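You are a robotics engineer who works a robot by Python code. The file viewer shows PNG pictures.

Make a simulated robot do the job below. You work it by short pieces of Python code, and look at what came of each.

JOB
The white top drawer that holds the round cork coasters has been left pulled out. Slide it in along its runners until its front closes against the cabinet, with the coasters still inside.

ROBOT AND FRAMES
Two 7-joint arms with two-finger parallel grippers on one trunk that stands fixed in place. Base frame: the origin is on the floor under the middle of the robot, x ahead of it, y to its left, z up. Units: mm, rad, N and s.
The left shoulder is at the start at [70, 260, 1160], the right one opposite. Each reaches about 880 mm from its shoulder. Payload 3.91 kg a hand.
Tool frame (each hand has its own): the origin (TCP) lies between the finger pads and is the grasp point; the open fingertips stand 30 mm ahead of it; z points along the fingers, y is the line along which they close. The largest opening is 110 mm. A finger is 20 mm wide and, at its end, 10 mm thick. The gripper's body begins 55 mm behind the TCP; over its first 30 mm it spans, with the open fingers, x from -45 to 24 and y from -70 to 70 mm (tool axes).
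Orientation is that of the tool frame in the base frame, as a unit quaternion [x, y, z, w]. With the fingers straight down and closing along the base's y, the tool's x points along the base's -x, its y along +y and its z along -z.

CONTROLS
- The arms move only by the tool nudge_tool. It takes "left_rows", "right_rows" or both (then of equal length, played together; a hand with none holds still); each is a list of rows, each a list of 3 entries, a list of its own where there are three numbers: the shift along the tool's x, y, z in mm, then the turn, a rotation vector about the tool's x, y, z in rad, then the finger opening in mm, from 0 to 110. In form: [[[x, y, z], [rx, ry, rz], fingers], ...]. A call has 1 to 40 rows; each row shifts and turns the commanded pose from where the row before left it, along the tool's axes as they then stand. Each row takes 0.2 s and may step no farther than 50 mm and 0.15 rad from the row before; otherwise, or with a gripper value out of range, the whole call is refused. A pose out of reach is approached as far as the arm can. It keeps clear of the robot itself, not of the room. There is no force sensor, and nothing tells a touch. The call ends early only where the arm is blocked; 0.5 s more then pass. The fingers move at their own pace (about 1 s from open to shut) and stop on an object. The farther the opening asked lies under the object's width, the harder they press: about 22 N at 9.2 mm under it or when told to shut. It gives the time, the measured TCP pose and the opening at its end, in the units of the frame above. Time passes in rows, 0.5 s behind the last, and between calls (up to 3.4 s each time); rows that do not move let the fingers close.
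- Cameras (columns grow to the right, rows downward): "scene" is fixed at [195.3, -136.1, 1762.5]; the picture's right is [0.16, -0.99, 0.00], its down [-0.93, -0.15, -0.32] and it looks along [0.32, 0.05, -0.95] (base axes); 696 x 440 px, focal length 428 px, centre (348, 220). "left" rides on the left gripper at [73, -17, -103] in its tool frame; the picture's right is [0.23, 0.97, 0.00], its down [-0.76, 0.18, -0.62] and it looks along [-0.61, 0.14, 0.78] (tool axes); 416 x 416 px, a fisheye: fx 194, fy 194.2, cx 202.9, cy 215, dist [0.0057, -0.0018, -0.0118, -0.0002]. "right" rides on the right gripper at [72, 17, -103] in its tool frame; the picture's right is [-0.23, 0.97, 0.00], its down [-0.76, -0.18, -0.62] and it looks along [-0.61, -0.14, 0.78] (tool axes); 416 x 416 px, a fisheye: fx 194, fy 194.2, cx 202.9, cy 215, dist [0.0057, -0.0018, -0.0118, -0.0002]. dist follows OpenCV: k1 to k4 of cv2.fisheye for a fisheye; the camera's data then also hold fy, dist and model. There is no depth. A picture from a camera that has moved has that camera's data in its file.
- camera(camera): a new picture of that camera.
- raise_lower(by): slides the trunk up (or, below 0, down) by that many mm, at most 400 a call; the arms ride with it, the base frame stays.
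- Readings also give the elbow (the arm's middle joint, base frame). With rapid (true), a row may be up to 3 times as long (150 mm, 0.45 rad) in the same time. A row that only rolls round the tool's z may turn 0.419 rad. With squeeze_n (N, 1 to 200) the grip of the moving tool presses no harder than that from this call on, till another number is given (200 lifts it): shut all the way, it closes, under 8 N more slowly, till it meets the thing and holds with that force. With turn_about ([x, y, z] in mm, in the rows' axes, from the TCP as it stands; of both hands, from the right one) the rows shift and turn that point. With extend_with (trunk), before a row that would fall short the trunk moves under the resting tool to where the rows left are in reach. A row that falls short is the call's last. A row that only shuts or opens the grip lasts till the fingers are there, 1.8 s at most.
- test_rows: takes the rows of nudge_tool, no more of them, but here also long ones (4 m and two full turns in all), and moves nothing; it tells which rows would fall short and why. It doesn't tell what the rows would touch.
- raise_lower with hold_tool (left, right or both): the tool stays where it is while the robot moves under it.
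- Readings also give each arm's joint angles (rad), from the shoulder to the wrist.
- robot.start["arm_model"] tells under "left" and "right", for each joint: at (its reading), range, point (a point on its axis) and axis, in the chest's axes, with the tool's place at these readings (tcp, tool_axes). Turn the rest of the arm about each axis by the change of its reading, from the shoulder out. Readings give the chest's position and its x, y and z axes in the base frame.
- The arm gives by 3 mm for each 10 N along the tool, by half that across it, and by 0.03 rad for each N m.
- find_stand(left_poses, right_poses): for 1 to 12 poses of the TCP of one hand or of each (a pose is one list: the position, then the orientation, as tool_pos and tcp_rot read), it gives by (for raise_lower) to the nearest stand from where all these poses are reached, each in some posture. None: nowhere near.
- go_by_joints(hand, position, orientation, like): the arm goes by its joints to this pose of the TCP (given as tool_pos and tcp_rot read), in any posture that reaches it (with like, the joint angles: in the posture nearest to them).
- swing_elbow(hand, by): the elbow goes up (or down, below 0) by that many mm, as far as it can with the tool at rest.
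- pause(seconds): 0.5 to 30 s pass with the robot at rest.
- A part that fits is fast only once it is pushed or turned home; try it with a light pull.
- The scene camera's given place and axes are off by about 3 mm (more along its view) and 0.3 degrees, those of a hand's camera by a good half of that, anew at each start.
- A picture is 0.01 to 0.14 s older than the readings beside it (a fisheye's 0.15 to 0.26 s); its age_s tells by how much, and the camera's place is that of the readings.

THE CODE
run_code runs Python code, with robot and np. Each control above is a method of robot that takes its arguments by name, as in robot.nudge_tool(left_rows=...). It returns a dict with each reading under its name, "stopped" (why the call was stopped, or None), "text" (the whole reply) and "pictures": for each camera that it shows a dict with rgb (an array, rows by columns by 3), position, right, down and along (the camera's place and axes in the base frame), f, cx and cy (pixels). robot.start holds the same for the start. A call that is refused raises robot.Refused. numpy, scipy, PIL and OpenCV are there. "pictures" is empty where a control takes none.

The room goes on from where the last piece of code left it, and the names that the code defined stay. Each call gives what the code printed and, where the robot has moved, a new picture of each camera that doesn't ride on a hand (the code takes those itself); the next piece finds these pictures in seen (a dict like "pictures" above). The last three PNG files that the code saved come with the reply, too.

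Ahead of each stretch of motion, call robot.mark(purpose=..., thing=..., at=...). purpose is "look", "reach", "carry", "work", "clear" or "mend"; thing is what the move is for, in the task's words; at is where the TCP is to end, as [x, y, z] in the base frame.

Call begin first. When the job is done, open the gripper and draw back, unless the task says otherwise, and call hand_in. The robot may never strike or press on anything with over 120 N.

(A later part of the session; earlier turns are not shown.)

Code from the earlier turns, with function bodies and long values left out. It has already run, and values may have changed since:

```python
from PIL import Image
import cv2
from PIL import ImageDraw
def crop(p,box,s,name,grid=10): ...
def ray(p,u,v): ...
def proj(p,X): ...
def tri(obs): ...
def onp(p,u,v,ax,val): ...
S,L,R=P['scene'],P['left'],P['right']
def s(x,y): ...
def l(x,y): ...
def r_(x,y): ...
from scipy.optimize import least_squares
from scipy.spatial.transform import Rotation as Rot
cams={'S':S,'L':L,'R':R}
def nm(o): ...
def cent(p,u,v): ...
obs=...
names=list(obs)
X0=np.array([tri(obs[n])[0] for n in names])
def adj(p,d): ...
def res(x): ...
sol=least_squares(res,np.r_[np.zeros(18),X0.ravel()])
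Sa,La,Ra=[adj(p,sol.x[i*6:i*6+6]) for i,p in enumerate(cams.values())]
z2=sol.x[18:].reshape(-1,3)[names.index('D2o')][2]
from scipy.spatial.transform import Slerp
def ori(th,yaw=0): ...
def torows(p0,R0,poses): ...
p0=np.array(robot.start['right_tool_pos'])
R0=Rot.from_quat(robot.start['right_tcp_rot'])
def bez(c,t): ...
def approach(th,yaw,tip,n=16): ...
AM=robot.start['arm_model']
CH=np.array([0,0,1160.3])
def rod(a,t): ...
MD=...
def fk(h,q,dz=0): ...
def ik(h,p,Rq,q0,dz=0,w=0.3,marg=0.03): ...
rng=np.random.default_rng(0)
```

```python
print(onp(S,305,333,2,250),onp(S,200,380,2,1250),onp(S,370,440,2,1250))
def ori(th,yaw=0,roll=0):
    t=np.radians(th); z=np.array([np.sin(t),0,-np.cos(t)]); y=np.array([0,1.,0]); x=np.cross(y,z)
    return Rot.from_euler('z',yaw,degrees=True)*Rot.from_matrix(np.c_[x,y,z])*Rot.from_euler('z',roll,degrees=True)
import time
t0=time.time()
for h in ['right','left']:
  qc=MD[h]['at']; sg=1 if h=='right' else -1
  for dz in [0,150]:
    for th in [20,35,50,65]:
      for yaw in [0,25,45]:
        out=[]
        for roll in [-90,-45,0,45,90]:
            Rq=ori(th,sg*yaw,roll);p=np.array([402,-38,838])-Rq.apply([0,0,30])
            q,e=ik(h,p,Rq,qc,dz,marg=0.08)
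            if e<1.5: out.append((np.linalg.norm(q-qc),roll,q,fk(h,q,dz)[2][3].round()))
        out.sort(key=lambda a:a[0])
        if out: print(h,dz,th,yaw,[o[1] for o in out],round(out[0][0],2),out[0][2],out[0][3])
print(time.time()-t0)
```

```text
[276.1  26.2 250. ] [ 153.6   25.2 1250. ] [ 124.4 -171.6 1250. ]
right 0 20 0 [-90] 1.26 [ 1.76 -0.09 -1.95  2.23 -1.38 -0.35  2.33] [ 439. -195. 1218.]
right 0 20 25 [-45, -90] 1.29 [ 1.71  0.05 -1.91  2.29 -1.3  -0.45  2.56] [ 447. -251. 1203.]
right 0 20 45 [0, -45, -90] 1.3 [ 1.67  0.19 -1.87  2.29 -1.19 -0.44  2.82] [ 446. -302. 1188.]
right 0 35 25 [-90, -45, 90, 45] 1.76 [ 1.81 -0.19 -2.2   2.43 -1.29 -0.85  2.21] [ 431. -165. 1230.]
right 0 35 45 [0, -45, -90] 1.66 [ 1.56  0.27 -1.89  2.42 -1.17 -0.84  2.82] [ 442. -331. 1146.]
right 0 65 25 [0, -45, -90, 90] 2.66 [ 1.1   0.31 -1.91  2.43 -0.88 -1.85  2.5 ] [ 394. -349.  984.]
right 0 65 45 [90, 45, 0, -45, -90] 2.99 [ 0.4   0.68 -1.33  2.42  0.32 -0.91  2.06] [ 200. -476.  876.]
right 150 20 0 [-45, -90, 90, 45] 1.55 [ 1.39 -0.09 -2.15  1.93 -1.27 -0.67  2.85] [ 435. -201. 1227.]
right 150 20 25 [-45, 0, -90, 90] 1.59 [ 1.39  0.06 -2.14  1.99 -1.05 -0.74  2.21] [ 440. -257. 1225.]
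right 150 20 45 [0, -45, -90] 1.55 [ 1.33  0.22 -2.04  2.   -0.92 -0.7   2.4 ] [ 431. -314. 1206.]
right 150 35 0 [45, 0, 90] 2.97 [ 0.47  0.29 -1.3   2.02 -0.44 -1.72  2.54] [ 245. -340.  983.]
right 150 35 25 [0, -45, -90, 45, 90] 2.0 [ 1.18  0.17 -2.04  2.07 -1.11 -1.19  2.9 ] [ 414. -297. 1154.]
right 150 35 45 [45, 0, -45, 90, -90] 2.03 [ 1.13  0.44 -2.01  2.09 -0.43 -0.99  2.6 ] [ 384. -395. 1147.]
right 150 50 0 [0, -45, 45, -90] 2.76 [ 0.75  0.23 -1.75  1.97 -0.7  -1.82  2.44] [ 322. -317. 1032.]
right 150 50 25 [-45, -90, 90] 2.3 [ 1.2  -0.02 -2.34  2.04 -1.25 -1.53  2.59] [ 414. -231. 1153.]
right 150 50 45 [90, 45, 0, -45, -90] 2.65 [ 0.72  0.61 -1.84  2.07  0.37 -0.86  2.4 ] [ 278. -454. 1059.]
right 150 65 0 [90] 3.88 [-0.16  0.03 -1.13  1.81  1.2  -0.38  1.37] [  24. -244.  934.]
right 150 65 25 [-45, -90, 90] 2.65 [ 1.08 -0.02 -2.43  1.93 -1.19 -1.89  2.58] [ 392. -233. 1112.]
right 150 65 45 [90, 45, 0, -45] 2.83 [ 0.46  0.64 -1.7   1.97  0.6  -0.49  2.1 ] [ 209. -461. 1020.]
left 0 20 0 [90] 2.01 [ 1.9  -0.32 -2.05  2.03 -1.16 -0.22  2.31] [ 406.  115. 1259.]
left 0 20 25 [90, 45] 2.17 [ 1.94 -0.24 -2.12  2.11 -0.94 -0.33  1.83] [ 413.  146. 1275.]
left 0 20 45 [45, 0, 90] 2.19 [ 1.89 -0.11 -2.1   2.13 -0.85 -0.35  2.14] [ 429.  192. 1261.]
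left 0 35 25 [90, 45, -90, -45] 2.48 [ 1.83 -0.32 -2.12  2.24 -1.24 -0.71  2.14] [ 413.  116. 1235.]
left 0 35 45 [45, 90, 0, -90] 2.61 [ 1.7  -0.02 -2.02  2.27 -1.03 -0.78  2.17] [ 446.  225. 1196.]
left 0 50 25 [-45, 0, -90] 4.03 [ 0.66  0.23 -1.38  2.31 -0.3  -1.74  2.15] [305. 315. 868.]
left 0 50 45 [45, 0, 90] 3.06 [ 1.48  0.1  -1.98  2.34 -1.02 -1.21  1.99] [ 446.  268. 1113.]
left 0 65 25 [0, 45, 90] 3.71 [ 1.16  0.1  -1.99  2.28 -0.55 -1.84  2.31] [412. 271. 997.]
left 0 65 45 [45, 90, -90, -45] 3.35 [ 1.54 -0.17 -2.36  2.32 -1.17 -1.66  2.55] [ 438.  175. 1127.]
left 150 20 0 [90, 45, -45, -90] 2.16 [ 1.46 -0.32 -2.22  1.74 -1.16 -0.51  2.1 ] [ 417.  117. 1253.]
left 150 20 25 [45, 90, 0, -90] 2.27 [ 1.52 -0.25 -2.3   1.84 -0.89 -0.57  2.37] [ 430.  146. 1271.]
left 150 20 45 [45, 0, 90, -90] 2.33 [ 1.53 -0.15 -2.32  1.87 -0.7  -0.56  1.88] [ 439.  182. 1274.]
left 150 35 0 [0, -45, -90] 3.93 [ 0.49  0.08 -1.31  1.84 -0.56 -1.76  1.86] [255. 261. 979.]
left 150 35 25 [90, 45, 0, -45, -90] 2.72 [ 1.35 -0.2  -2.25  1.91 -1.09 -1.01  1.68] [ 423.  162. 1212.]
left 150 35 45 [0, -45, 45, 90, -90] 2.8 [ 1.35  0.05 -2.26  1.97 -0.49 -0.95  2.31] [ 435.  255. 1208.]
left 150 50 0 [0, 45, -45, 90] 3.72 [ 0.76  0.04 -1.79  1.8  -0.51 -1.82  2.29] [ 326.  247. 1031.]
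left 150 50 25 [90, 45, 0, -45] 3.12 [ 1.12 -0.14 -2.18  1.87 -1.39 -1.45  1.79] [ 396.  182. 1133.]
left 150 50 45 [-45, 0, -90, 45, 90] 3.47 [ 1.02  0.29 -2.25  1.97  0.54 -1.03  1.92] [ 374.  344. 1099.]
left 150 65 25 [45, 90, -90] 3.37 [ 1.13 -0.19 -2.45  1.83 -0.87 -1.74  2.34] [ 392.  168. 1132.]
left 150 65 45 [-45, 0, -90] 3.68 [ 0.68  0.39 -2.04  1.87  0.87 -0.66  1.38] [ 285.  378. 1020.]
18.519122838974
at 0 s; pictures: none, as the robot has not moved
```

```python
YC,ZC=-38.,836.
TIPC=np.array([[a,b,30] for a in(-10,10) for b in(-10,10)],float)
def tcp_for(xf,Rq,y=YC,z=ZC):
    lead=Rq.apply(TIPC-[0,0,30])[:,0].max()
    return np.array([xf-lead,y,z])-Rq.apply([0,0,30])
def sm(u): u=np.clip(u,0,1); return 3*u*u-2*u**3
def prof(n,a=0.25):
    u=(np.arange(n)+.5)/n; v=np.minimum(1,np.minimum(u,1-u)/a); return np.cumsum(v)/v.sum()
def approach(A,n=13,xf=403):
    sl=Slerp([0,1],Rot.concatenate([R0,A])); e=tcp_for(xf,A); out=[]
    for t in prof(n,.2):
        Rq=sl(min(t,1)); out.append((bez([p0,[450,-200,1020],[e[0]-12,-60,985],e],t),Rq,0))
    return out
def push(A,B,x0=403,x1=735,n=20):
    sl=Slerp([0,1],Rot.concatenate([A,B])); out=[]
    for t in prof(n,.2):
        xf=x0+(x1-x0)*t; u=np.clip((xf-425)/(x1-5-425),0,1); Rq=sl(.7*u+.3*sm(u)); out.append((tcp_for(xf,Rq),Rq,0))
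    return out
def box(lo,hi,n=7): return np.array(np.meshgrid(*[np.linspace(a,b,n) for a,b in zip(lo,hi)])).reshape(3,-1).T
BODY=np.vstack([box([-45,-70,-85],[24,70,-55]),box([-50,-75,-130],[35,75,-85]),box([50,-5,-125],[95,40,-85],4)]); FING=box([-10,-15,-55],[10,15,15])
def dbox(Pn,lo,hi): return np.linalg.norm(np.maximum(0,np.maximum(np.array(lo)-Pn,Pn-np.array(hi))),axis=1).min()
def clear(path,xfs):
    o=[]
    for (p,Rq,g),xf in zip(path,xfs):
        b=Rq.apply(BODY)+p; f=Rq.apply(FING)+p; al=np.vstack([b,f])
        o.append([dbox(al,[724,-1500,884],[1300,230,918]),dbox(al,[xf-46,-139,800],[xf-34,63,812]),dbox(b,[xf,-286,724],[xf+17,209,876])])
    return np.array(o).min(0).round()
B=ori(78,0,0)
for A_ in [(25,35,-15),(30,35,-15),(30,40,-10),(30,45,0),(35,45,0),(30,25,-35),(25,30,-30)]:
    A=ori(*A_); a=approach(A); b=push(A,B); c=[(tcp_for(x,B),B,0) for x in(750,765,780)]
    xf=[420]*len(a)+[max(420,(Rq.apply(TIPC)+p)[:,0].max()) for p,Rq,g in b+c]
    rows=torows(p0,R0,a+b+c)
    print(A_,clear(a+b+c,xf),max(np.linalg.norm(r[0]) for r in rows).round(1),max(np.linalg.norm(r[1]) for r in rows).round(3),robot.test_rows(right_rows=rows)['text'])
```

```text
(25, 35, -15) [20. 20. 35.] 43.0 0.095 right hand would fall short: row 7, 8 (row 7: joint 5, 7 at its end (1 is at the shoulder); short by 38.0 mm and 0.087 rad; another posture of the arm reaches the last pose; with extend_with the robot looks for a place from which the rows are in reach)
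(30, 35, -15) [20. 20. 32.] 43.1 0.097 right hand would fall short: row 6, 7, 8 (row 6: joint 7 at its end (1 is at the shoulder); short by 14.0 mm and 0.035 rad; another posture of the arm reaches the last pose; with extend_with the robot looks for a place from which the rows are in reach)
(30, 40, -10) [20. 20. 29.] 43.1 0.097 right hand would fall short: row 6, 7 (row 6: joint 7 at its end (1 is at the shoulder); short by 9.0 mm and 0.017 rad; another posture of the arm reaches the last pose; with extend_with the robot looks for a place from which the rows are in reach)
(30, 45, 0) [20. 20. 23.] 43.0 0.09 right hand would fall short: row 6, 7, 8 (row 6: joint 5, 7 at its end (1 is at the shoulder); short by 12.0 mm and 0.017 rad; another posture of the arm reaches the last pose; with extend_with the robot looks for a place from which the rows are in reach)
(35, 45, 0) [20. 20. 20.] 43.1 0.094 right hand would fall short: row 6, 7 (row 6: joint 7 at its end (1 is at the shoulder); short by 21.0 mm and 0.052 rad; another posture of the arm reaches the last pose; with extend_with the robot looks for a place from which the rows are in reach)
(30, 25, -35) [20. 20. 42.] 43.2 0.111 right hand would fall short: row 8 (row 8: joint 3, 7 at its end (1 is at the shoulder); short by 36.0 mm and 0.105 rad; another posture of the arm reaches the last pose; with extend_with the robot looks for a place from which the rows are in reach)
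(25, 30, -30) [20. 20. 39.] 43.0 0.108 every row is in reach
at 0 s; pictures: scene
```

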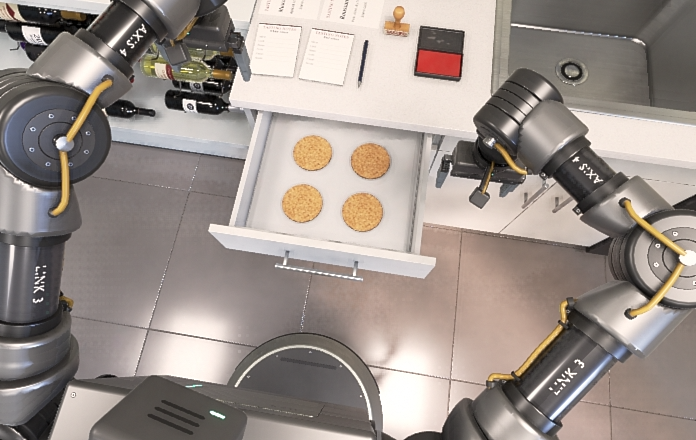

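```python
def approach(Aa,n=13,xf=403,c1=[500,-160,1000],c2dx=-8,c2z=955,pw=1.6):
    th,yaw,roll=Aa; A=ori(*Aa); e=tcp_for(xf,A); out=[]
    for t in prof(n,.2):
        t=min(t,1); Rq=ori(th*t**pw,yaw*(1-(1-t)**1.3),roll*(1-(1-t)**1.3))
        out.append((bez([p0,c1,[e[0]+c2dx,e[1]-10,c2z],e],t),Rq,0))
    return out
def track(path,q=None,show=False):
    q=MD['right']['at'].copy() if q is None else q; Q=[];E=[]
    for p,Rq,g in path:
        q,e=ik('right',p,Rq,q,marg=0.06); Q.append(q);E.append(e)
        if show: print((p+Rq.apply([0,0,30])).round(),q,round(e,1),fk('right',q)[2][3].round())
    return np.array(Q),np.array(E)
for A_ in [(25,30,-30),(25,35,-20),(28,35,-25),(25,40,-15),(30,40,-15)]:
    A=ori(*A_); a=approach(A_); b=push(A,B); c=[(tcp_for(x,B),B,0) for x in(750,765,780)]
    xf=[420]*len(a)+[max(420,(Rq.apply(TIPC)+p)[:,0].max()) for p,Rq,g in b+c]
    rows=torows(p0,R0,a+b+c)
    Q,E=track(a+b+c,show=A_==(25,35,-20))
    df=min(dbox(Rq.apply(np.vstack([FING,TIPC]))+p,[419,-286,724],[437,209,876]) for p,Rq,g in a)
    print(A_,clear(a+b+c,xf),round(df),E.max().round(1),max(np.linalg.norm(r[0]) for r in rows).round(1),max(np.linalg.norm(r[1]) for r in rows).round(3),robot.test_rows(right_rows=rows)['text'])
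```

```text
(25, 30, -30) [20. 20. 39.] 12 0.0 44.7 0.124 every row is in reach
[ 546. -307. 1002.] [ 2.11  0.62 -2.02  1.66 -1.41  0.42  2.53] 0.0 [ 356. -456. 1315.]
[ 537. -282.  996.] [ 2.09  0.59 -2.    1.73 -1.38  0.4   2.57] 0.0 [ 361. -448. 1314.]
[ 520. -242.  986.] [ 2.07  0.55 -1.96  1.85 -1.34  0.36  2.62] 0.0 [ 370. -435. 1313.]
[ 500. -204.  974.] [ 2.05  0.51 -1.92  1.96 -1.3   0.3   2.68] 0.0 [ 380. -419. 1311.]
[ 478. -170.  962.] [ 2.03  0.46 -1.89  2.06 -1.26  0.23  2.74] 0.0 [ 390. -400. 1308.]
[ 457. -138.  948.] [ 2.    0.39 -1.86  2.15 -1.23  0.15  2.8 ] 0.0 [ 401. -378. 1303.]
[ 437. -111.  933.] [ 1.97  0.33 -1.85  2.23 -1.21  0.05  2.84] 0.0 [ 412. -353. 1297.]
[419. -87. 916.] [ 1.94  0.25 -1.85  2.3  -1.2  -0.07  2.88] 0.0 [ 422. -326. 1287.]
[404. -68. 897.] [ 1.89  0.18 -1.87  2.35 -1.2  -0.2   2.91] 0.0 [ 430. -300. 1272.]
[394. -53. 877.] [ 1.84  0.12 -1.9   2.38 -1.21 -0.34  2.92] 0.0 [ 438. -277. 1252.]
[389. -43. 855.] [ 1.78  0.08 -1.94  2.39 -1.22 -0.49  2.91] 0.0 [ 444. -262. 1227.]
[389. -39. 841.] [ 1.73  0.07 -1.97  2.39 -1.22 -0.59  2.88] 0.0 [ 446. -257. 1209.]
[390. -38. 836.] [ 1.71  0.07 -1.98  2.38 -1.22 -0.62  2.88] 0.0 [ 447. -257. 1203.]
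[393. -38. 836.] [ 1.71  0.07 -1.98  2.38 -1.22 -0.61  2.86] 0.0 [ 447. -260. 1202.]
[400. -38. 836.] [ 1.71  0.1  -1.97  2.35 -1.21 -0.6   2.81] 0.0 [ 447. -269. 1200.]
[413. -38. 836.] [ 1.7   0.13 -1.96  2.31 -1.18 -0.59  2.74] 0.0 [ 447. -281. 1198.]
[432. -38. 836.] [ 1.69  0.15 -1.96  2.28 -1.17 -0.63  2.71] 0.0 [ 447. -289. 1193.]
[453. -38. 836.] [ 1.67  0.17 -1.97  2.25 -1.16 -0.69  2.7 ] 0.0 [ 447. -297. 1187.]
[474. -38. 836.] [ 1.65  0.19 -1.97  2.21 -1.14 -0.76  2.69] 0.0 [ 446. -303. 1180.]
[495. -38. 836.] [ 1.63  0.2  -1.98  2.17 -1.12 -0.84  2.69] 0.0 [ 446. -308. 1171.]
[516. -38. 836.] [ 1.61  0.21 -1.99  2.13 -1.09 -0.92  2.68] 0.0 [ 446. -312. 1162.]
[538. -38. 836.] [ 1.58  0.22 -1.99  2.08 -1.04 -1.    2.67] 0.0 [ 445. -315. 1152.]
[559. -38. 836.] [ 1.56  0.22 -2.01  2.03 -0.98 -1.08  2.64] 0.0 [ 445. -316. 1142.]
[581. -38. 836.] [ 1.54  0.22 -2.04  1.97 -0.87 -1.15  2.6 ] 0.0 [ 445. -315. 1137.]
[603. -38. 836.] [ 1.55  0.2  -2.1   1.91 -0.74 -1.2   2.59] 0.0 [ 446. -307. 1137.]
[625. -38. 836.] [ 1.56  0.16 -2.17  1.84 -0.63 -1.24  2.6 ] 0.0 [ 447. -295. 1138.]
[646. -38. 836.] [ 1.56  0.12 -2.22  1.76 -0.55 -1.27  2.62] 0.0 [ 448. -281. 1136.]
[668. -38. 836.] [ 1.55  0.08 -2.26  1.67 -0.49 -1.29  2.64] 0.0 [ 448. -267. 1131.]
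[690. -38. 836.] [ 1.53  0.05 -2.29  1.57 -0.44 -1.3   2.66] 0.0 [ 448. -255. 1124.]
[709. -38. 836.] [ 1.51  0.02 -2.31  1.48 -0.41 -1.3   2.68] 0.0 [ 447. -244. 1117.]
[722. -38. 836.] [ 1.5  -0.   -2.32  1.41 -0.38 -1.29  2.69] 0.0 [ 446. -236. 1112.]
[730. -38. 836.] [ 1.49 -0.02 -2.33  1.37 -0.37 -1.27  2.69] 0.0 [ 445. -232. 1110.]
[733. -38. 836.] [ 1.49 -0.02 -2.34  1.36 -0.36 -1.26  2.69] 0.0 [ 445. -231. 1110.]
[748. -38. 836.] [ 1.49 -0.03 -2.36  1.3  -0.34 -1.21  2.68] 0.0 [ 444. -225. 1110.]
[763. -38. 836.] [ 1.49 -0.05 -2.38  1.23 -0.32 -1.15  2.68] 0.0 [ 444. -219. 1108.]
[778. -38. 836.] [ 1.48 -0.07 -2.4   1.16 -0.3  -1.1   2.67] 0.0 [ 443. -213. 1105.]
(25, 35, -20) [20. 20. 35.] 12 0.0 44.6 0.114 every row is in reach
(28, 35, -25) [20. 20. 35.] 12 0.0 44.5 0.125 every row is in reach
(25, 40, -15) [20. 20. 32.] 12 0.0 44.5 0.114 every row is in reach
(30, 40, -15) [20. 20. 30.] 12 0.0 44.4 0.115 every row is in reach
at 0 s; pictures: scene
```

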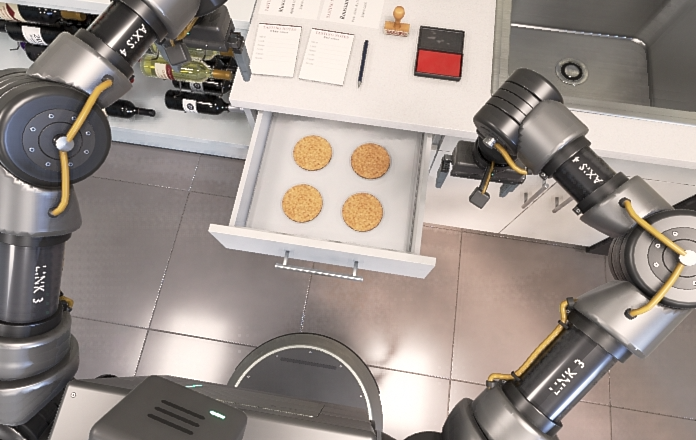

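```python
A_=(25,35,-25);A=ori(*A_)
a=approach(A_,n=14,c1=[495,-160,1005],c2dx=-14,c2z=985); b=push(A,B); c=[(tcp_for(x,B),B,0) for x in(750,765,780)]
df=min(dbox(Rq.apply(np.vstack([FING,TIPC]))+p,[419,-286,724],[437,209,876]) for p,Rq,g in a)
t=robot.test_rows(right_rows=torows(p0,R0,a+b+c))['text'];print(df,clear(a,[420]*len(a)),t)
if 'every row' in t:
    robot.mark(purpose='reach',thing='front of the white top drawer',at=[float(v) for v in a[-1][0].round()])
    r=robot.nudge_tool(right_rows=torows(p0,R0,a)); print(r['text'],a[-1][0],A.as_quat())
    cur=a[-1]
    R1=robot.camera(camera='right')['pictures']['right']
    Image.fromarray(R1['rgb']).resize((1040,1040),Image.LANCZOS).save('r1.png')
```

```text
16.0 [195.  32.  42.] every row is in reach
t: 3.3
left_tool_pos: [627.6, 163.9, 1180.6]
left_tcp_rot: [0.0, 1.0, -0.001, 0.0]
left_finger_gap: 110.0
left_joint angles: [2.269, -0.103, -2.566, 0.808, -1.436, 1.197, 2.178]
left_elbow: [376.8, 203.1, 1384.0]
right_tool_pos: [381.1, -44.5, 862.6]
right_tcp_rot: [-0.489, 0.845, 0.02, 0.217]
right_finger_gap: 0.0
right_joint angles: [1.759, 0.047, -2.037, 2.379, -1.14, -0.621, 2.775]
right_elbow: [445.4, -247.3, 1218.7]
right joints allow a turn about the tool's z of: [0.175, -5.76]
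trunk travel left (down, up): [-670.0, 270.0]
chest position: [-0.1, -0.2, 1160.1]
chest axes: [[1.0, 0.0, -0.0002], [0.0, 1.0, 0.0001], [0.0002, -0.0001, 1.0]] [379.97 -45.27 863.19] [-0.49  0.85  0.02  0.22]
at 3 s; pictures: scene, r1.png
```

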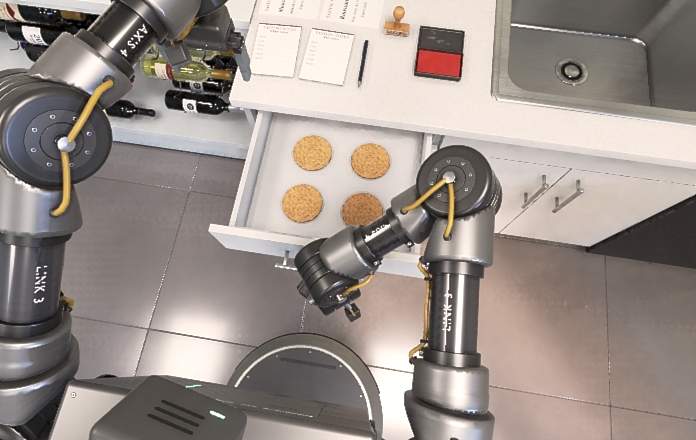

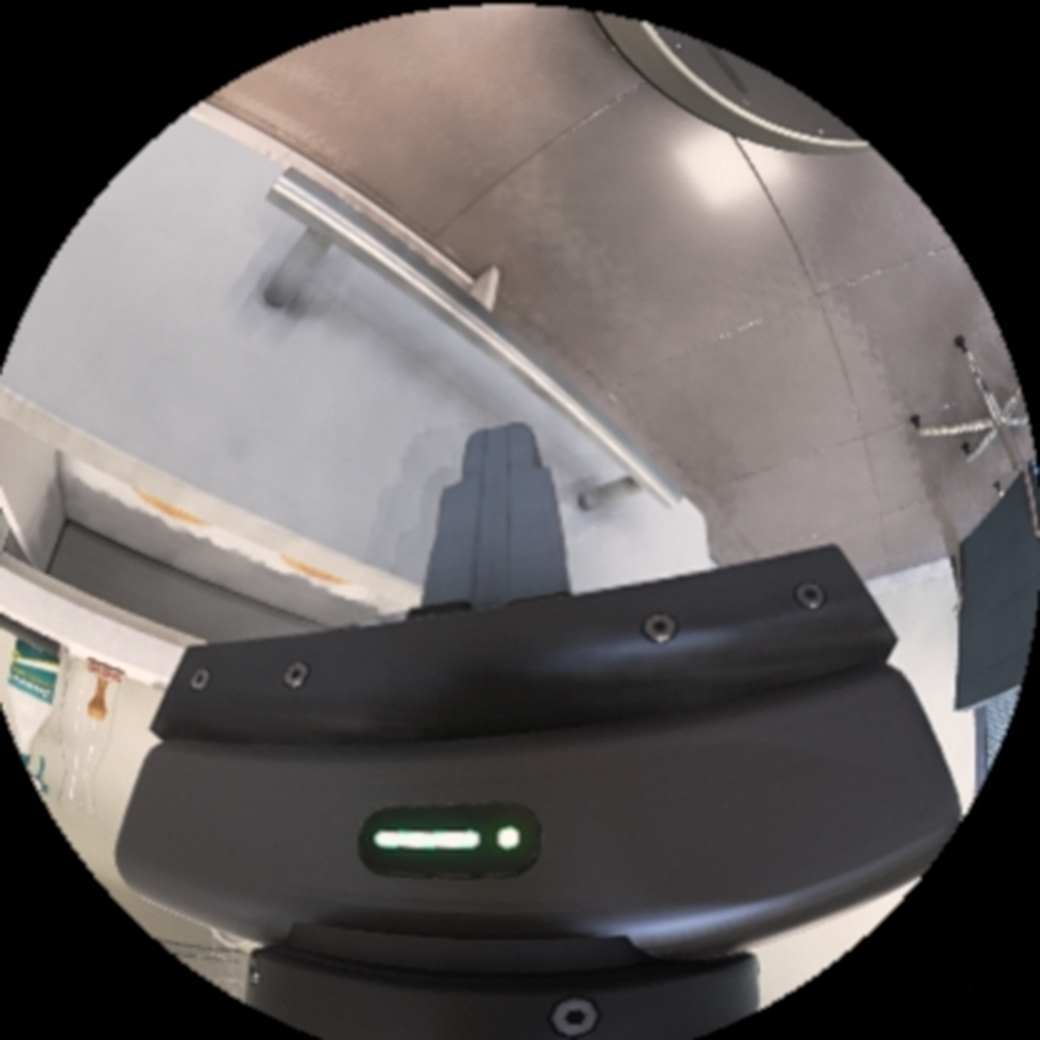

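```python
def overlay(p,lines,name,sc=2.5):
    im=Image.fromarray(p['rgb']); im=im.resize((int(im.width*sc),int(im.height*sc)),Image.LANCZOS); d=ImageDraw.Draw(im)
    for a_,b_,col in lines:
        for t in np.linspace(0,1,40):
            u,v=(proj(p,np.array(a_)*(1-t)+np.array(b_)*t)+.5)*sc; d.ellipse([u-1,v-1,u+1,v+1],fill=col)
    im.save(name)
overlay(R1,[([380.5,-138,806],[380.5,62,806],'red'),([380.5,-118,806],[420,-118,806],'red'),([380.5,40,806],[420,40,806],'red'),([420,-285,874],[420,208,874],'blue'),([420,-285,724],[420,208,724],'blue'),([420,208,874],[420,208,724],'blue'),([726,-500,887],[726,227,887],'green'),([726,-500,914],[726,227,914],'green')],'o.png')
def h1(x,y): return (R1,x/2.5-.5,y/2.5-.5)
def A2(o): return (Sa,)+o[1:]
print('HR',tri([A2(s(839,973)),h1(279,183)]),'HL',tri([A2(s(400,904)),h1(677,499)]))
print('post R',tri([A2(s(807,884)),h1(281,291)]),'post L',tri([A2(s(463,832)),h1(586,499)]))
print('top edge',onp(*h1(10,391),0,420),onp(*h1(200,490),0,420),onp(*h1(400,577),0,420))
print('counter',[ (onp(*h1(*q),0,726)) for q in [(20,562),(180,634),(20,613),(150,680)]])
```

```text
HR (array([ 379.1, -138.8,  808.1]), [0.6, 0.6]) HL (array([381.1,  63.7, 803.8]), [0.4, 0.4])
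post R (array([ 419.1, -119.2,  800.9]), [1.3, 1.3]) post L (array([419.4,  42.4, 801.3]), [0.6, 0.6])
top edge [ 420.  -176.4  875.1] [ 420.  -114.   875.1] [420.  -50.3 874.8]
counter [array([ 726. , -231. ,  869.7]), array([726. , -74.5, 870.9]), array([ 726. , -216.7,  906.6]), array([726. , -90.4, 915.5])]
at 3 s; pictures: o.png
```

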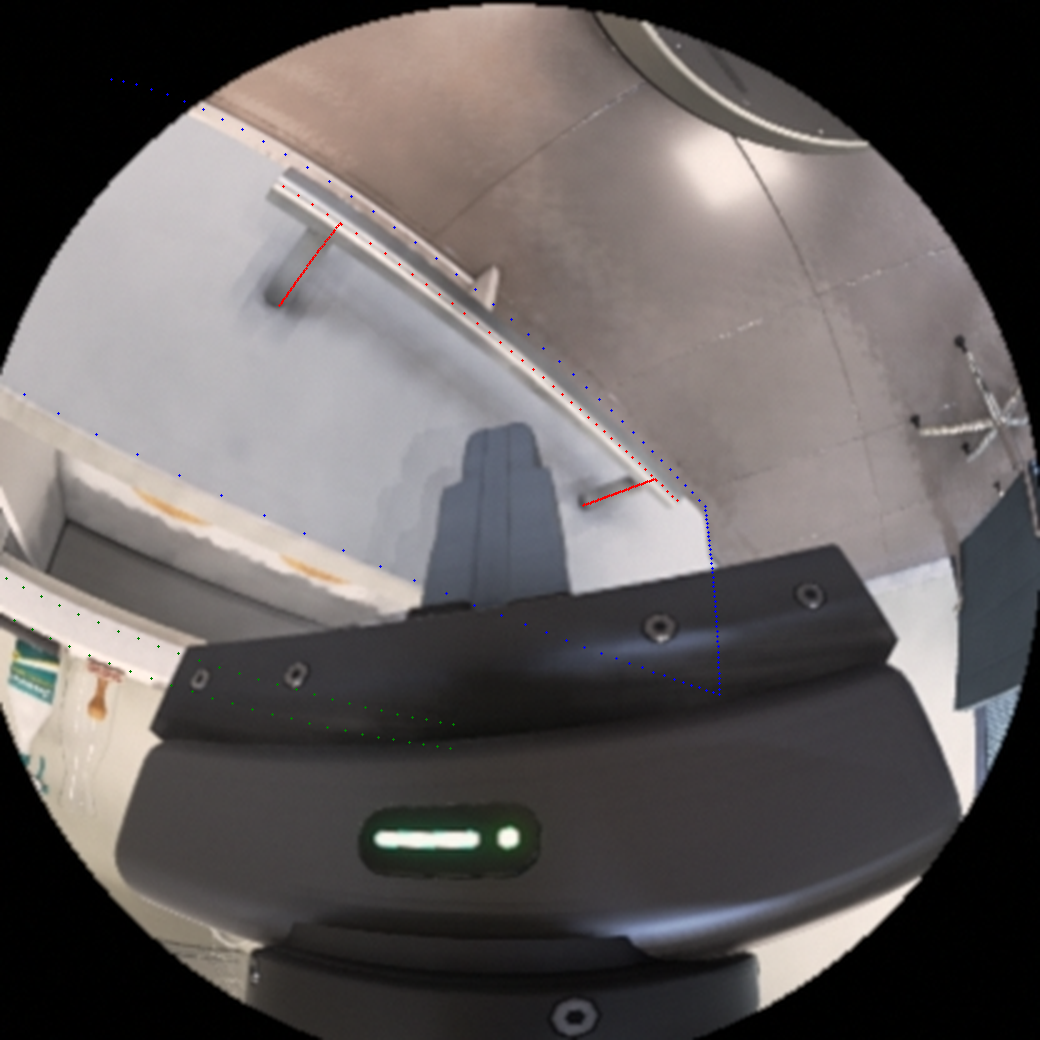

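```python
b=push(A,B,x1=740,n=21)
rows=torows(cur[0],cur[1],b)
t=robot.test_rows(right_rows=rows)['text'];print(t)
if 'every row' in t:
    robot.mark(purpose='work',thing='white top drawer',at=[float(v) for v in b[-1][0].round()])
    r=robot.nudge_tool(right_rows=rows); print(r['text'],b[-1][0],B.as_quat())
    cur=b[-1]
    R2=robot.camera(camera='right')['pictures']['right']
    Image.fromarray(R2['rgb']).resize((1040,1040),Image.LANCZOS).save('r2.png')
    L2=robot.camera(camera='left')['pictures']['left']
    crop(L2,(30,60,270,220),5,'l2.png')
```

```text
every row is in reach
t: 7.8
left_tool_pos: [625.9, 166.3, 1180.8]
left_tcp_rot: [0.0, 1.0, -0.001, 0.001]
left_finger_gap: 110.0
left_joint angles: [2.274, -0.106, -2.578, 0.806, -1.435, 1.211, 2.173]
left_elbow: [376.2, 200.2, 1379.2]
right_tool_pos: [708.4, -36.7, 843.0]
right_tcp_rot: [-0.003, 0.775, 0.001, 0.631]
right_finger_gap: 0.0
right_joint angles: [1.471, 0.017, -2.304, 1.356, -0.211, -1.264, 2.506]
right_elbow: [443.1, -243.0, 1095.8]
right joints allow a turn about the tool's z of: [2.967, -6.283]
trunk travel left (down, up): [-670.0, 270.0]
chest position: [0.7, -0.1, 1157.8]
chest axes: [[1.0, -0.0002, 0.0005], [0.0002, 1.0, -0.0002], [-0.0005, 0.0002, 1.0]] [708.58 -38.   842.24] [0.   0.78 0.   0.63]
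at 8 s; pictures: scene, r2.png, l2.png
```

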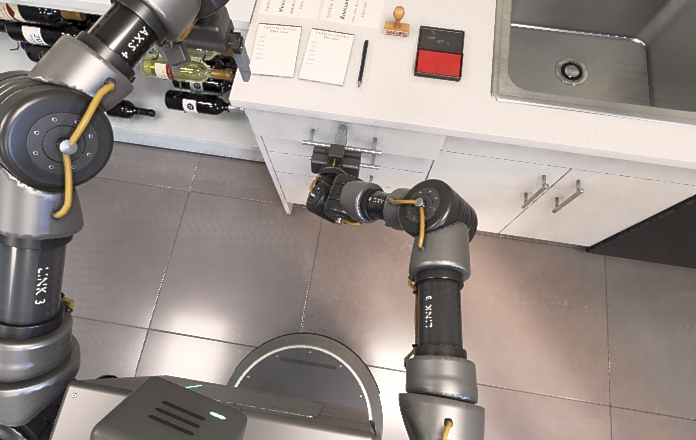

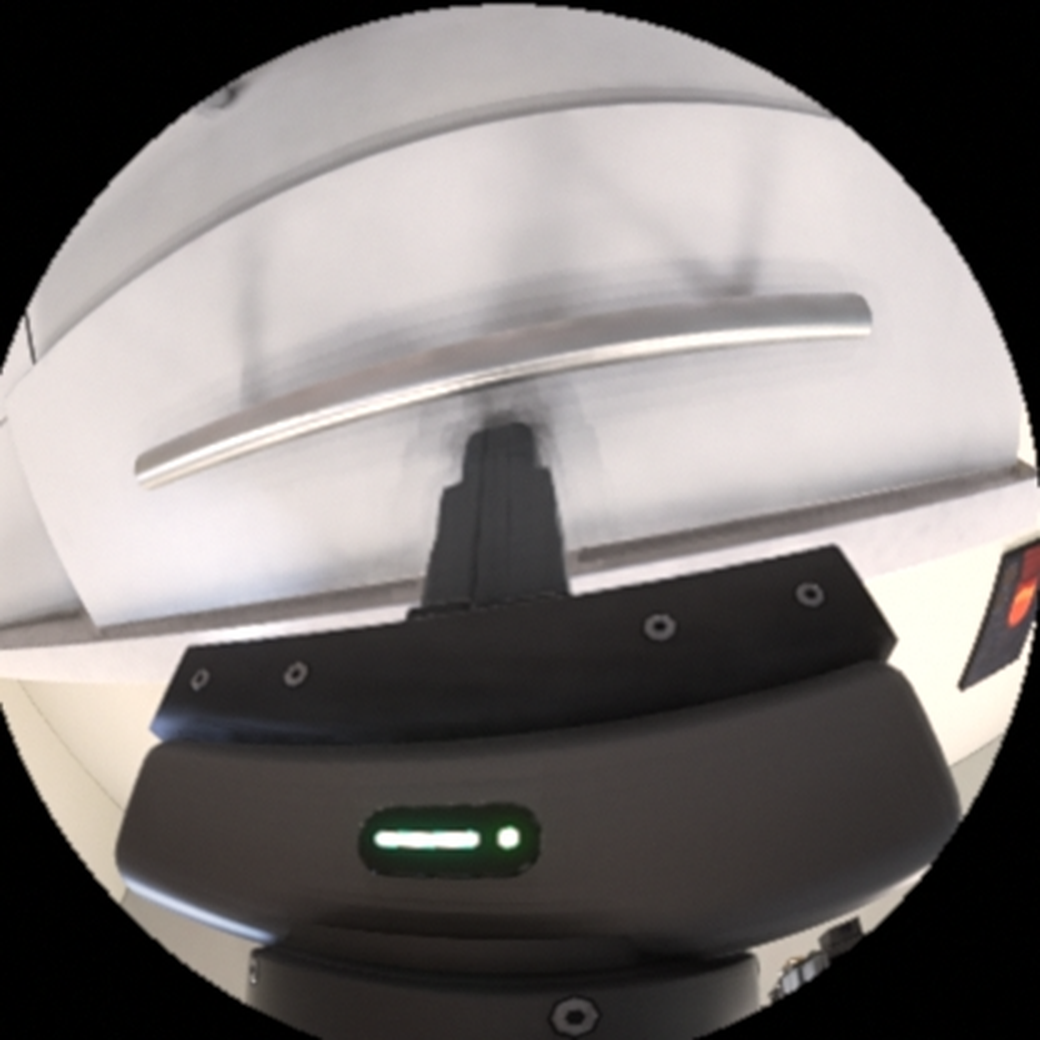

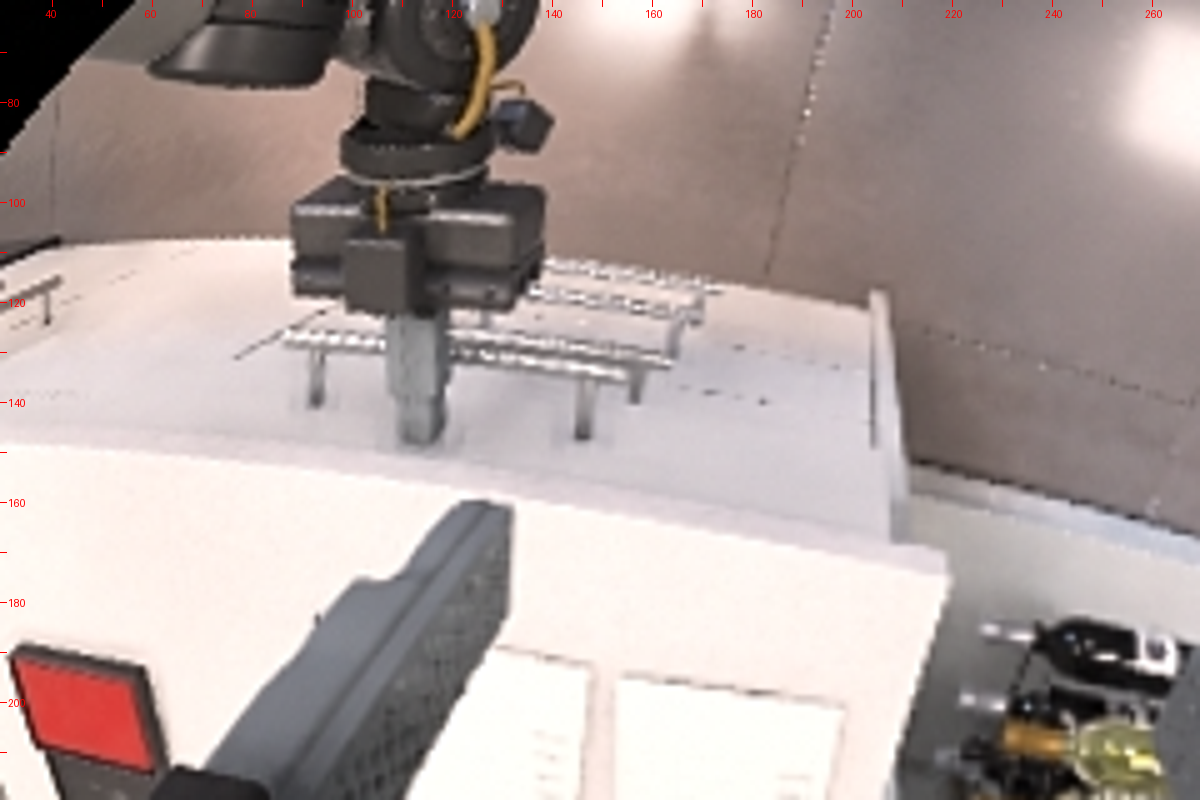

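```python
S2=seen['scene']
def l2(x,y): return (adj(L2,sol.x[6:12]),30+x/5-.5,60+y/5-.5)
def h2(x,y): return (R2,x/2.5-.5,y/2.5-.5)
print('top post base L',onp(*l2(583,437),1,41),'2nd',onp(*l2(635,403),1,41),'3rd',onp(*l2(674,356),1,41))
print('top bar at post L',onp(*l2(587,372),1,41),'2nd',onp(*l2(640,362),1,41),'3rd',onp(*l2(678,316),1,41))
print('top post base L z',onp(*l2(583,437),2,803),'2nd',onp(*l2(635,403),2,650))
print('bar ends',onp(*h2(141,472),1,-138.5),onp(*h2(866,314),1,63))
print('front bottom',onp(*h2(620,104),2,725),onp(*h2(300,183),2,725))
print('2nd post',onp(*h2(228,97),1,-119))
print('gap line',onp(*h2(27,318),1,-287),onp(*h2(34,360),1,-287))
crop(S2,(230,100,470,230),6,'a.png')
crop(R2,(0,10,150,280),5,'b.png')
```

```text
top post base L [738.8  41.  799.2] 2nd [765.1  41.  650.8] 3rd [770.3  41.  496.1]
top bar at post L [699.9  41.  807.4] 2nd [734.6  41.  654.2] 3rd [732.2  41.  511.5]
top post base L z [737.4  41.9 803. ] 2nd [765.3  40.9 650. ]
bar ends [ 699.  -138.5  801.8] [700.2  63.  802.5]
front bottom [757.9  25.1 725. ] [756.8 -86.  725. ]
2nd post [ 774.9 -119.   653.5]
gap line [ 772.2 -287.   687.8] [ 771.9 -287.   716.1]
at 8 s; pictures: a.png, b.png
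```

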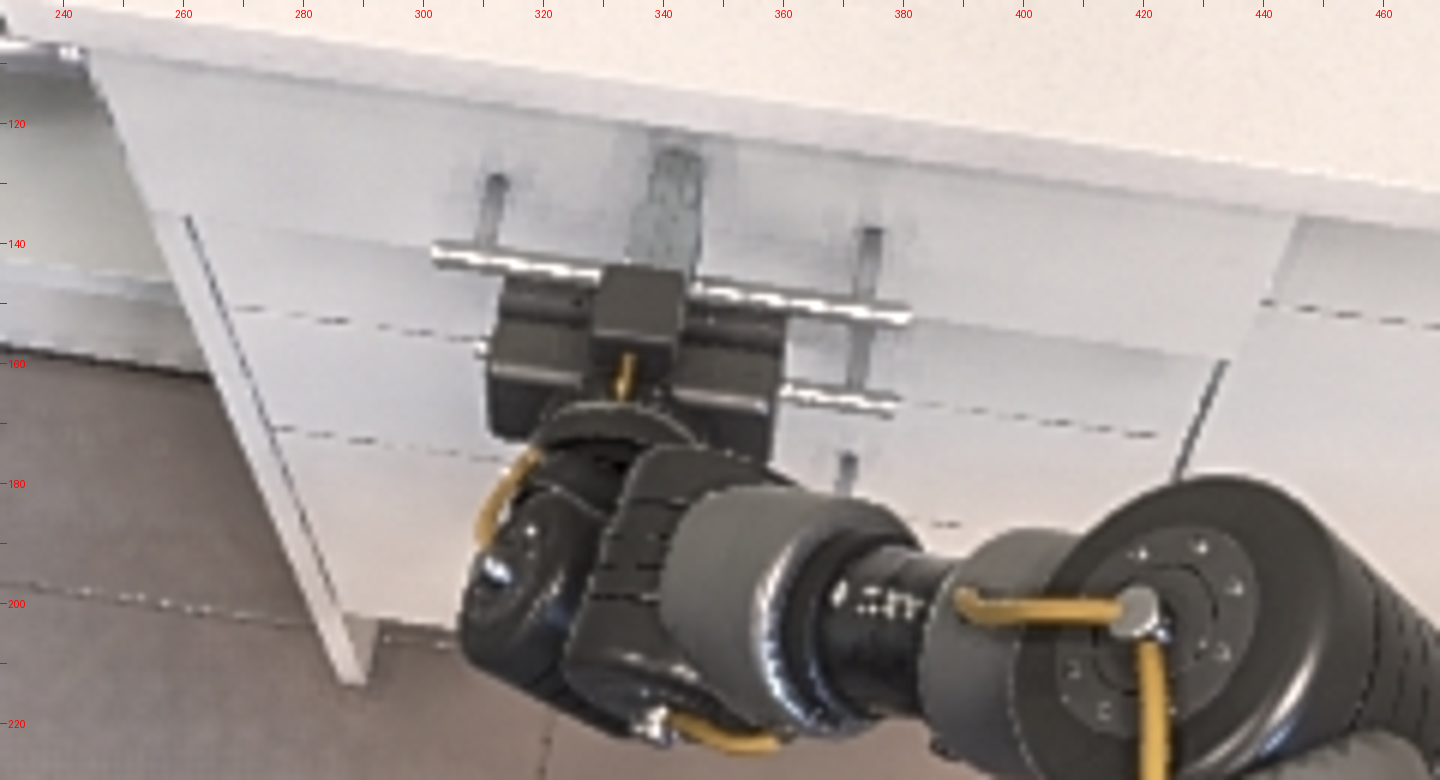

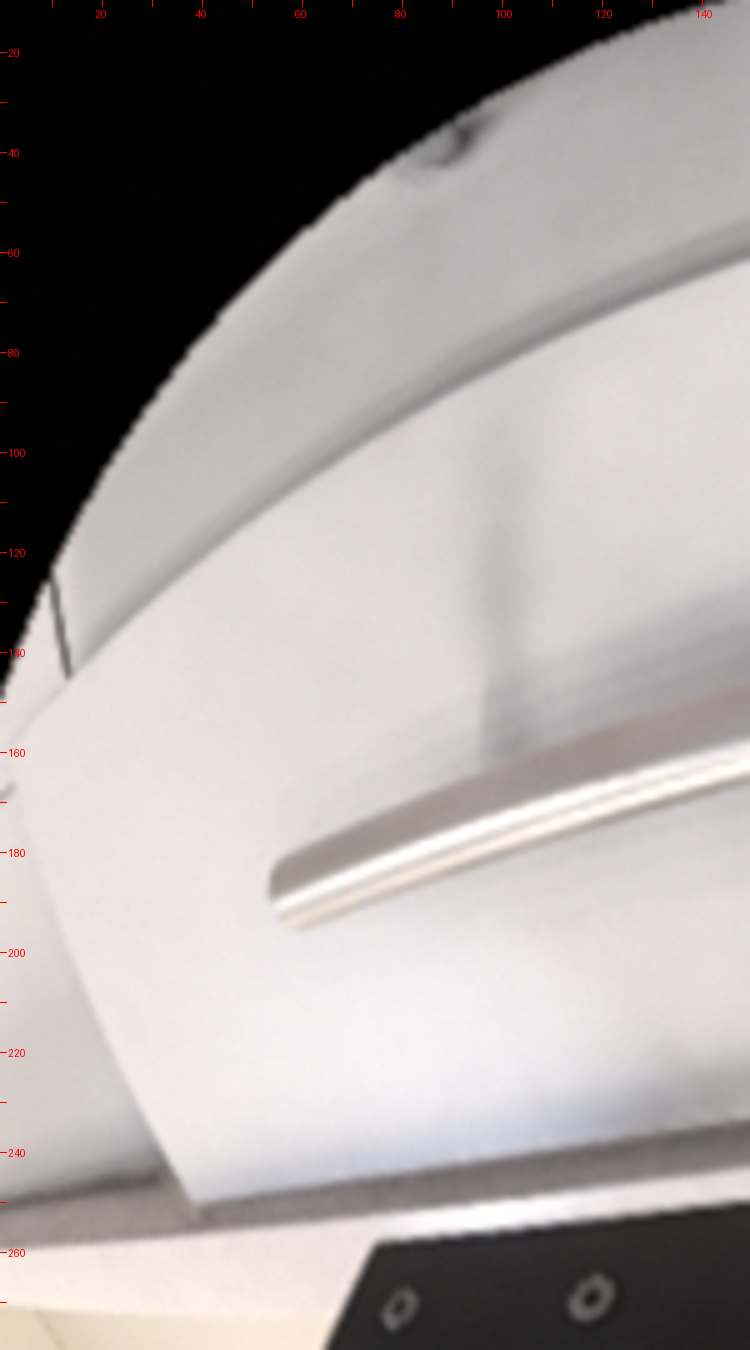

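```python
print('counter lower edge',onp(*h2(150,632),2,880),onp(*h2(700,549),2,880),onp(*h2(900,506),2,880), 'scene',onp(Sa,230+1000/6-.5,100+179/6-.5,2,880))
c=[(tcp_for(x,B),B,0) for x in(744,751,758,764,769,772.5,775)]
rows=torows(cur[0],cur[1],c)
robot.mark(purpose='work',thing='white top drawer',at=[float(v) for v in c[-1][0].round()])
r=robot.nudge_tool(right_rows=rows); print(r['text'],c[-1][0],B.as_quat())
cur=c[-1]
R3=robot.camera(camera='right')['pictures']['right']
Image.fromarray(R3['rgb']).resize((1040,1040),Image.LANCZOS).save('r3.png')
L3=robot.camera(camera='left')['pictures']['left']
crop(L3,(30,60,270,220),5,'l3.png')
S3=robot.camera(camera='scene')['pictures']['scene']
crop(S3,(230,100,470,230),6,'a.png')
```

```text
counter lower edge [ 738.9 -233.2  880. ] [735.6  21.2 880. ] [736.4 111.3 880. ] scene [ 726.9 -165.4  880. ]
t: 9.6
left_tool_pos: [624.8, 165.4, 1181.1]
left_tcp_rot: [0.0, 1.0, -0.001, 0.001]
left_finger_gap: 110.0
left_joint angles: [2.272, -0.105, -2.574, 0.806, -1.435, 1.208, 2.175]
left_elbow: [372.4, 202.0, 1379.6]
right_tool_pos: [738.6, -37.0, 842.3]
right_tcp_rot: [-0.002, 0.776, 0.0, 0.631]
right_finger_gap: 0.0
right_joint angles: [1.443, 0.003, -2.299, 1.216, -0.134, -1.154, 2.421]
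right_elbow: [442.4, -239.3, 1088.7]
right joints allow a turn about the tool's z of: [2.967, -5.934]
trunk travel left (down, up): [-670.0, 270.0]
chest position: [-1.1, -0.3, 1157.7]
chest axes: [[1.0, -0.0004, 0.0017], [0.0004, 1.0, 0.0003], [-0.0017, -0.0003, 1.0]] [743.58 -38.   842.24] [0.   0.78 0.   0.63]
at 10 s; pictures: scene, r3.png, l3.png, a.png
```

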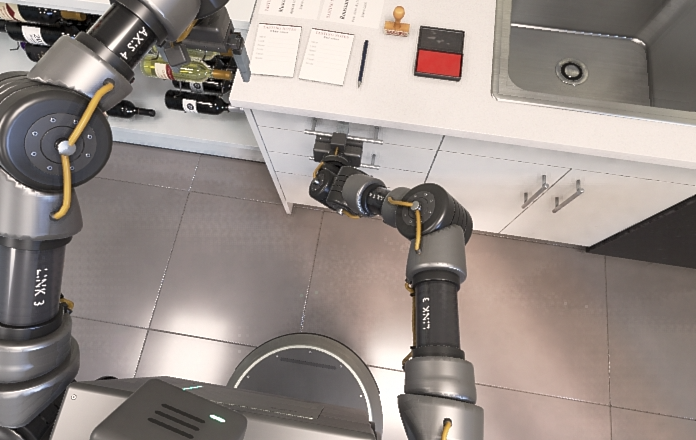

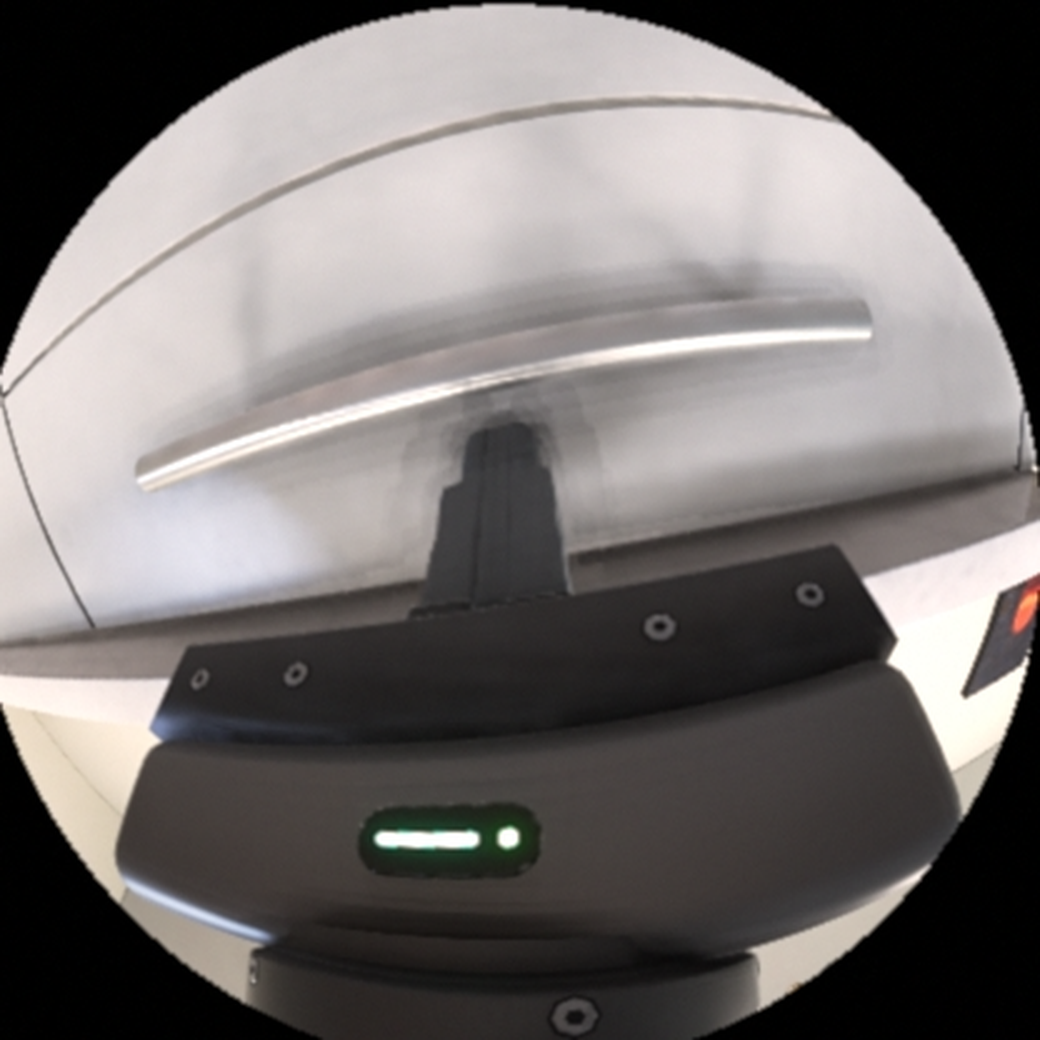

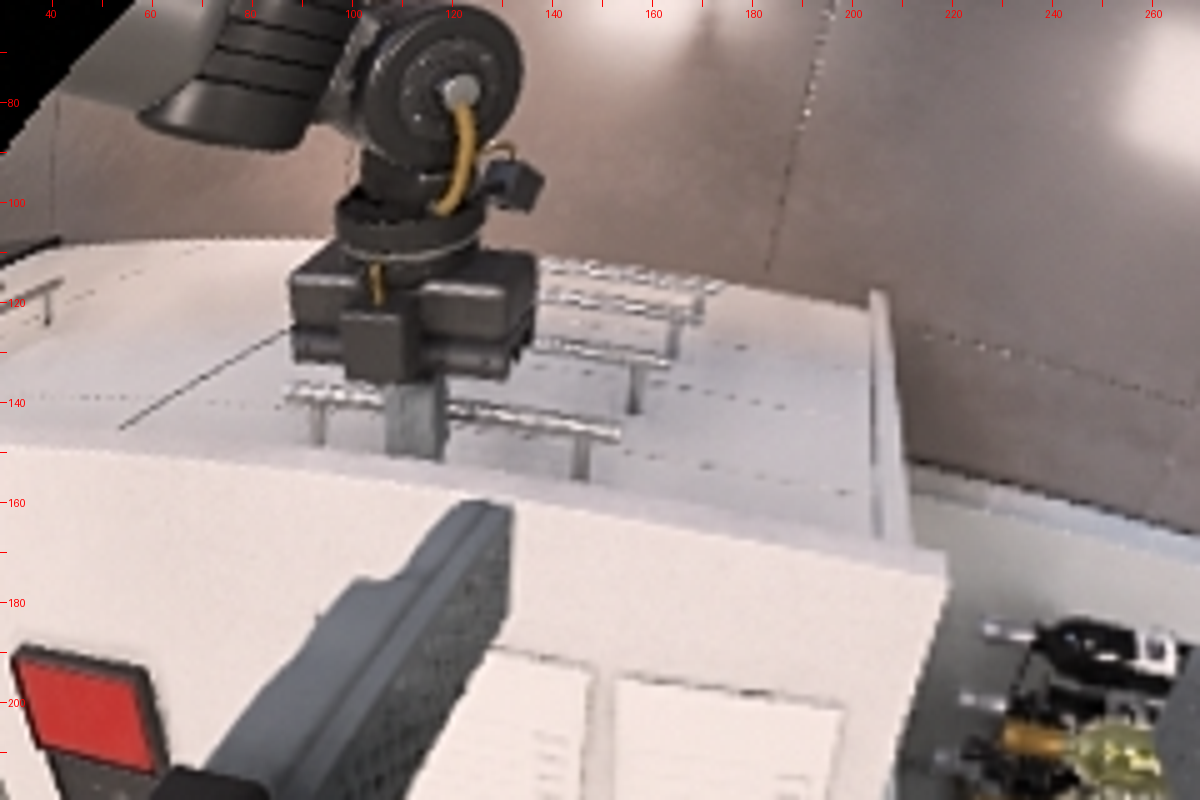

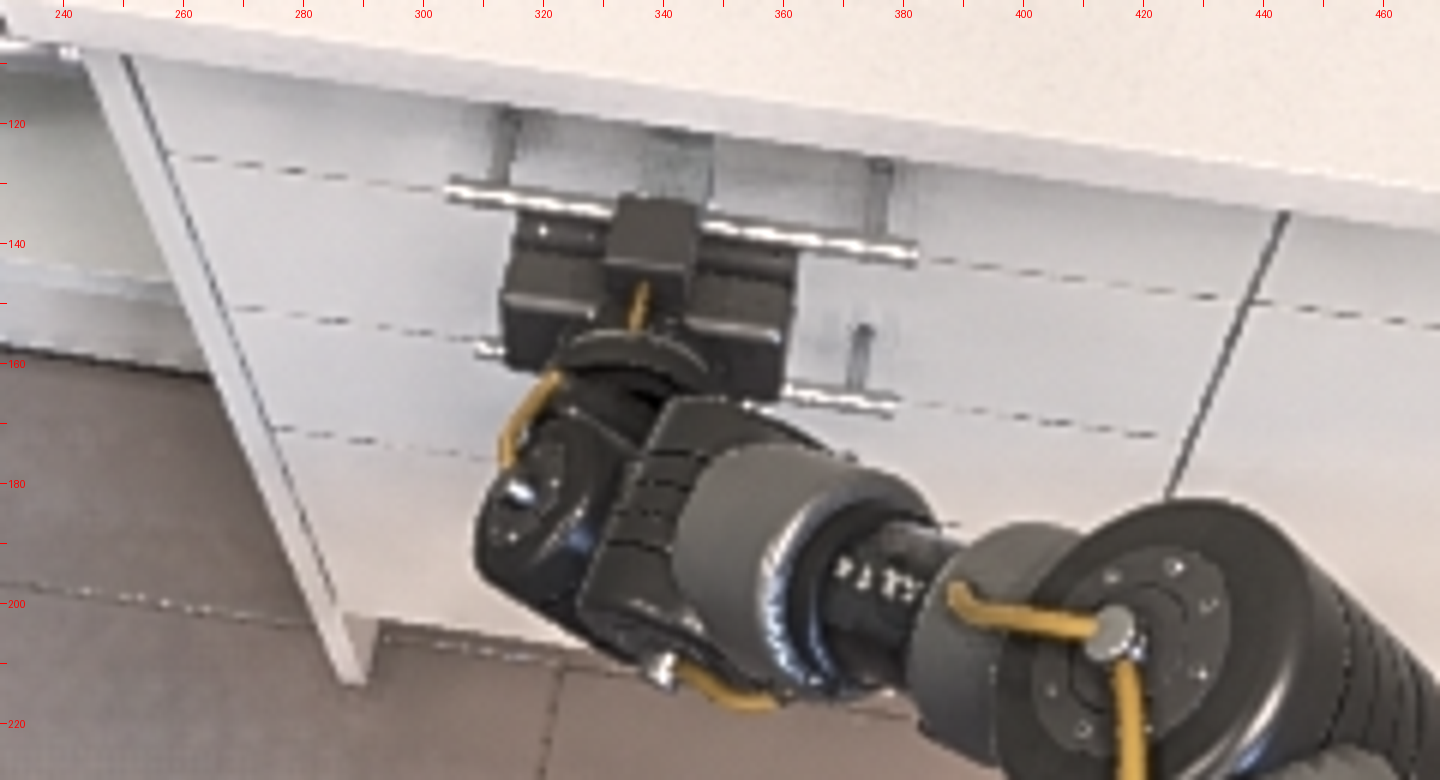

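```python
d=np.array([-1,0,0.12]);d/=np.linalg.norm(d)
e=[(cur[0]+d*k,B,g) for k,g in [(10,0),(32,110),(62,110),(94,110),(120,110),(135,110),(140,110)]]
rows=torows(cur[0],cur[1],e)
t=robot.test_rows(right_rows=rows)['text'];print(t)
if 'every row' in t:
    robot.mark(purpose='clear',thing='white top drawer',at=[float(v) for v in e[-1][0].round()])
    r=robot.nudge_tool(right_rows=rows); print(r['text']); cur=e[-1]
    R4=robot.camera(camera='right')['pictures']['right']
    Image.fromarray(R4['rgb']).resize((1040,1040),Image.LANCZOS).save('r4.png')
    S4=robot.camera(camera='scene')['pictures']['scene']
    crop(S4,(230,100,470,230),6,'a.png')
```

```text
every row is in reach
t: 11.7
left_tool_pos: [626.0, 165.7, 1181.0]
left_tcp_rot: [0.0, 1.0, -0.001, 0.0]
left_finger_gap: 110.0
left_joint angles: [2.269, -0.099, -2.557, 0.81, -1.442, 1.189, 2.175]
left_elbow: [371.3, 204.9, 1383.0]
right_tool_pos: [605.2, -36.1, 858.3]
right_tcp_rot: [0.002, 0.777, 0.0, 0.63]
right_finger_gap: 110.0
right_joint angles: [1.436, 0.112, -2.21, 1.749, -0.171, -1.618, 2.377]
right_elbow: [441.1, -277.7, 1091.3]
right joints allow a turn about the tool's z of: [1.396, -6.283]
trunk travel left (down, up): [-670.0, 270.0]
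chest position: [-0.6, -0.8, 1160.6]
chest axes: [[1.0, 0.0, -0.0003], [0.0, 1.0, -0.0001], [0.0003, 0.0001, 1.0]]
at 12 s; pictures: scene, r4.png, a.png
```

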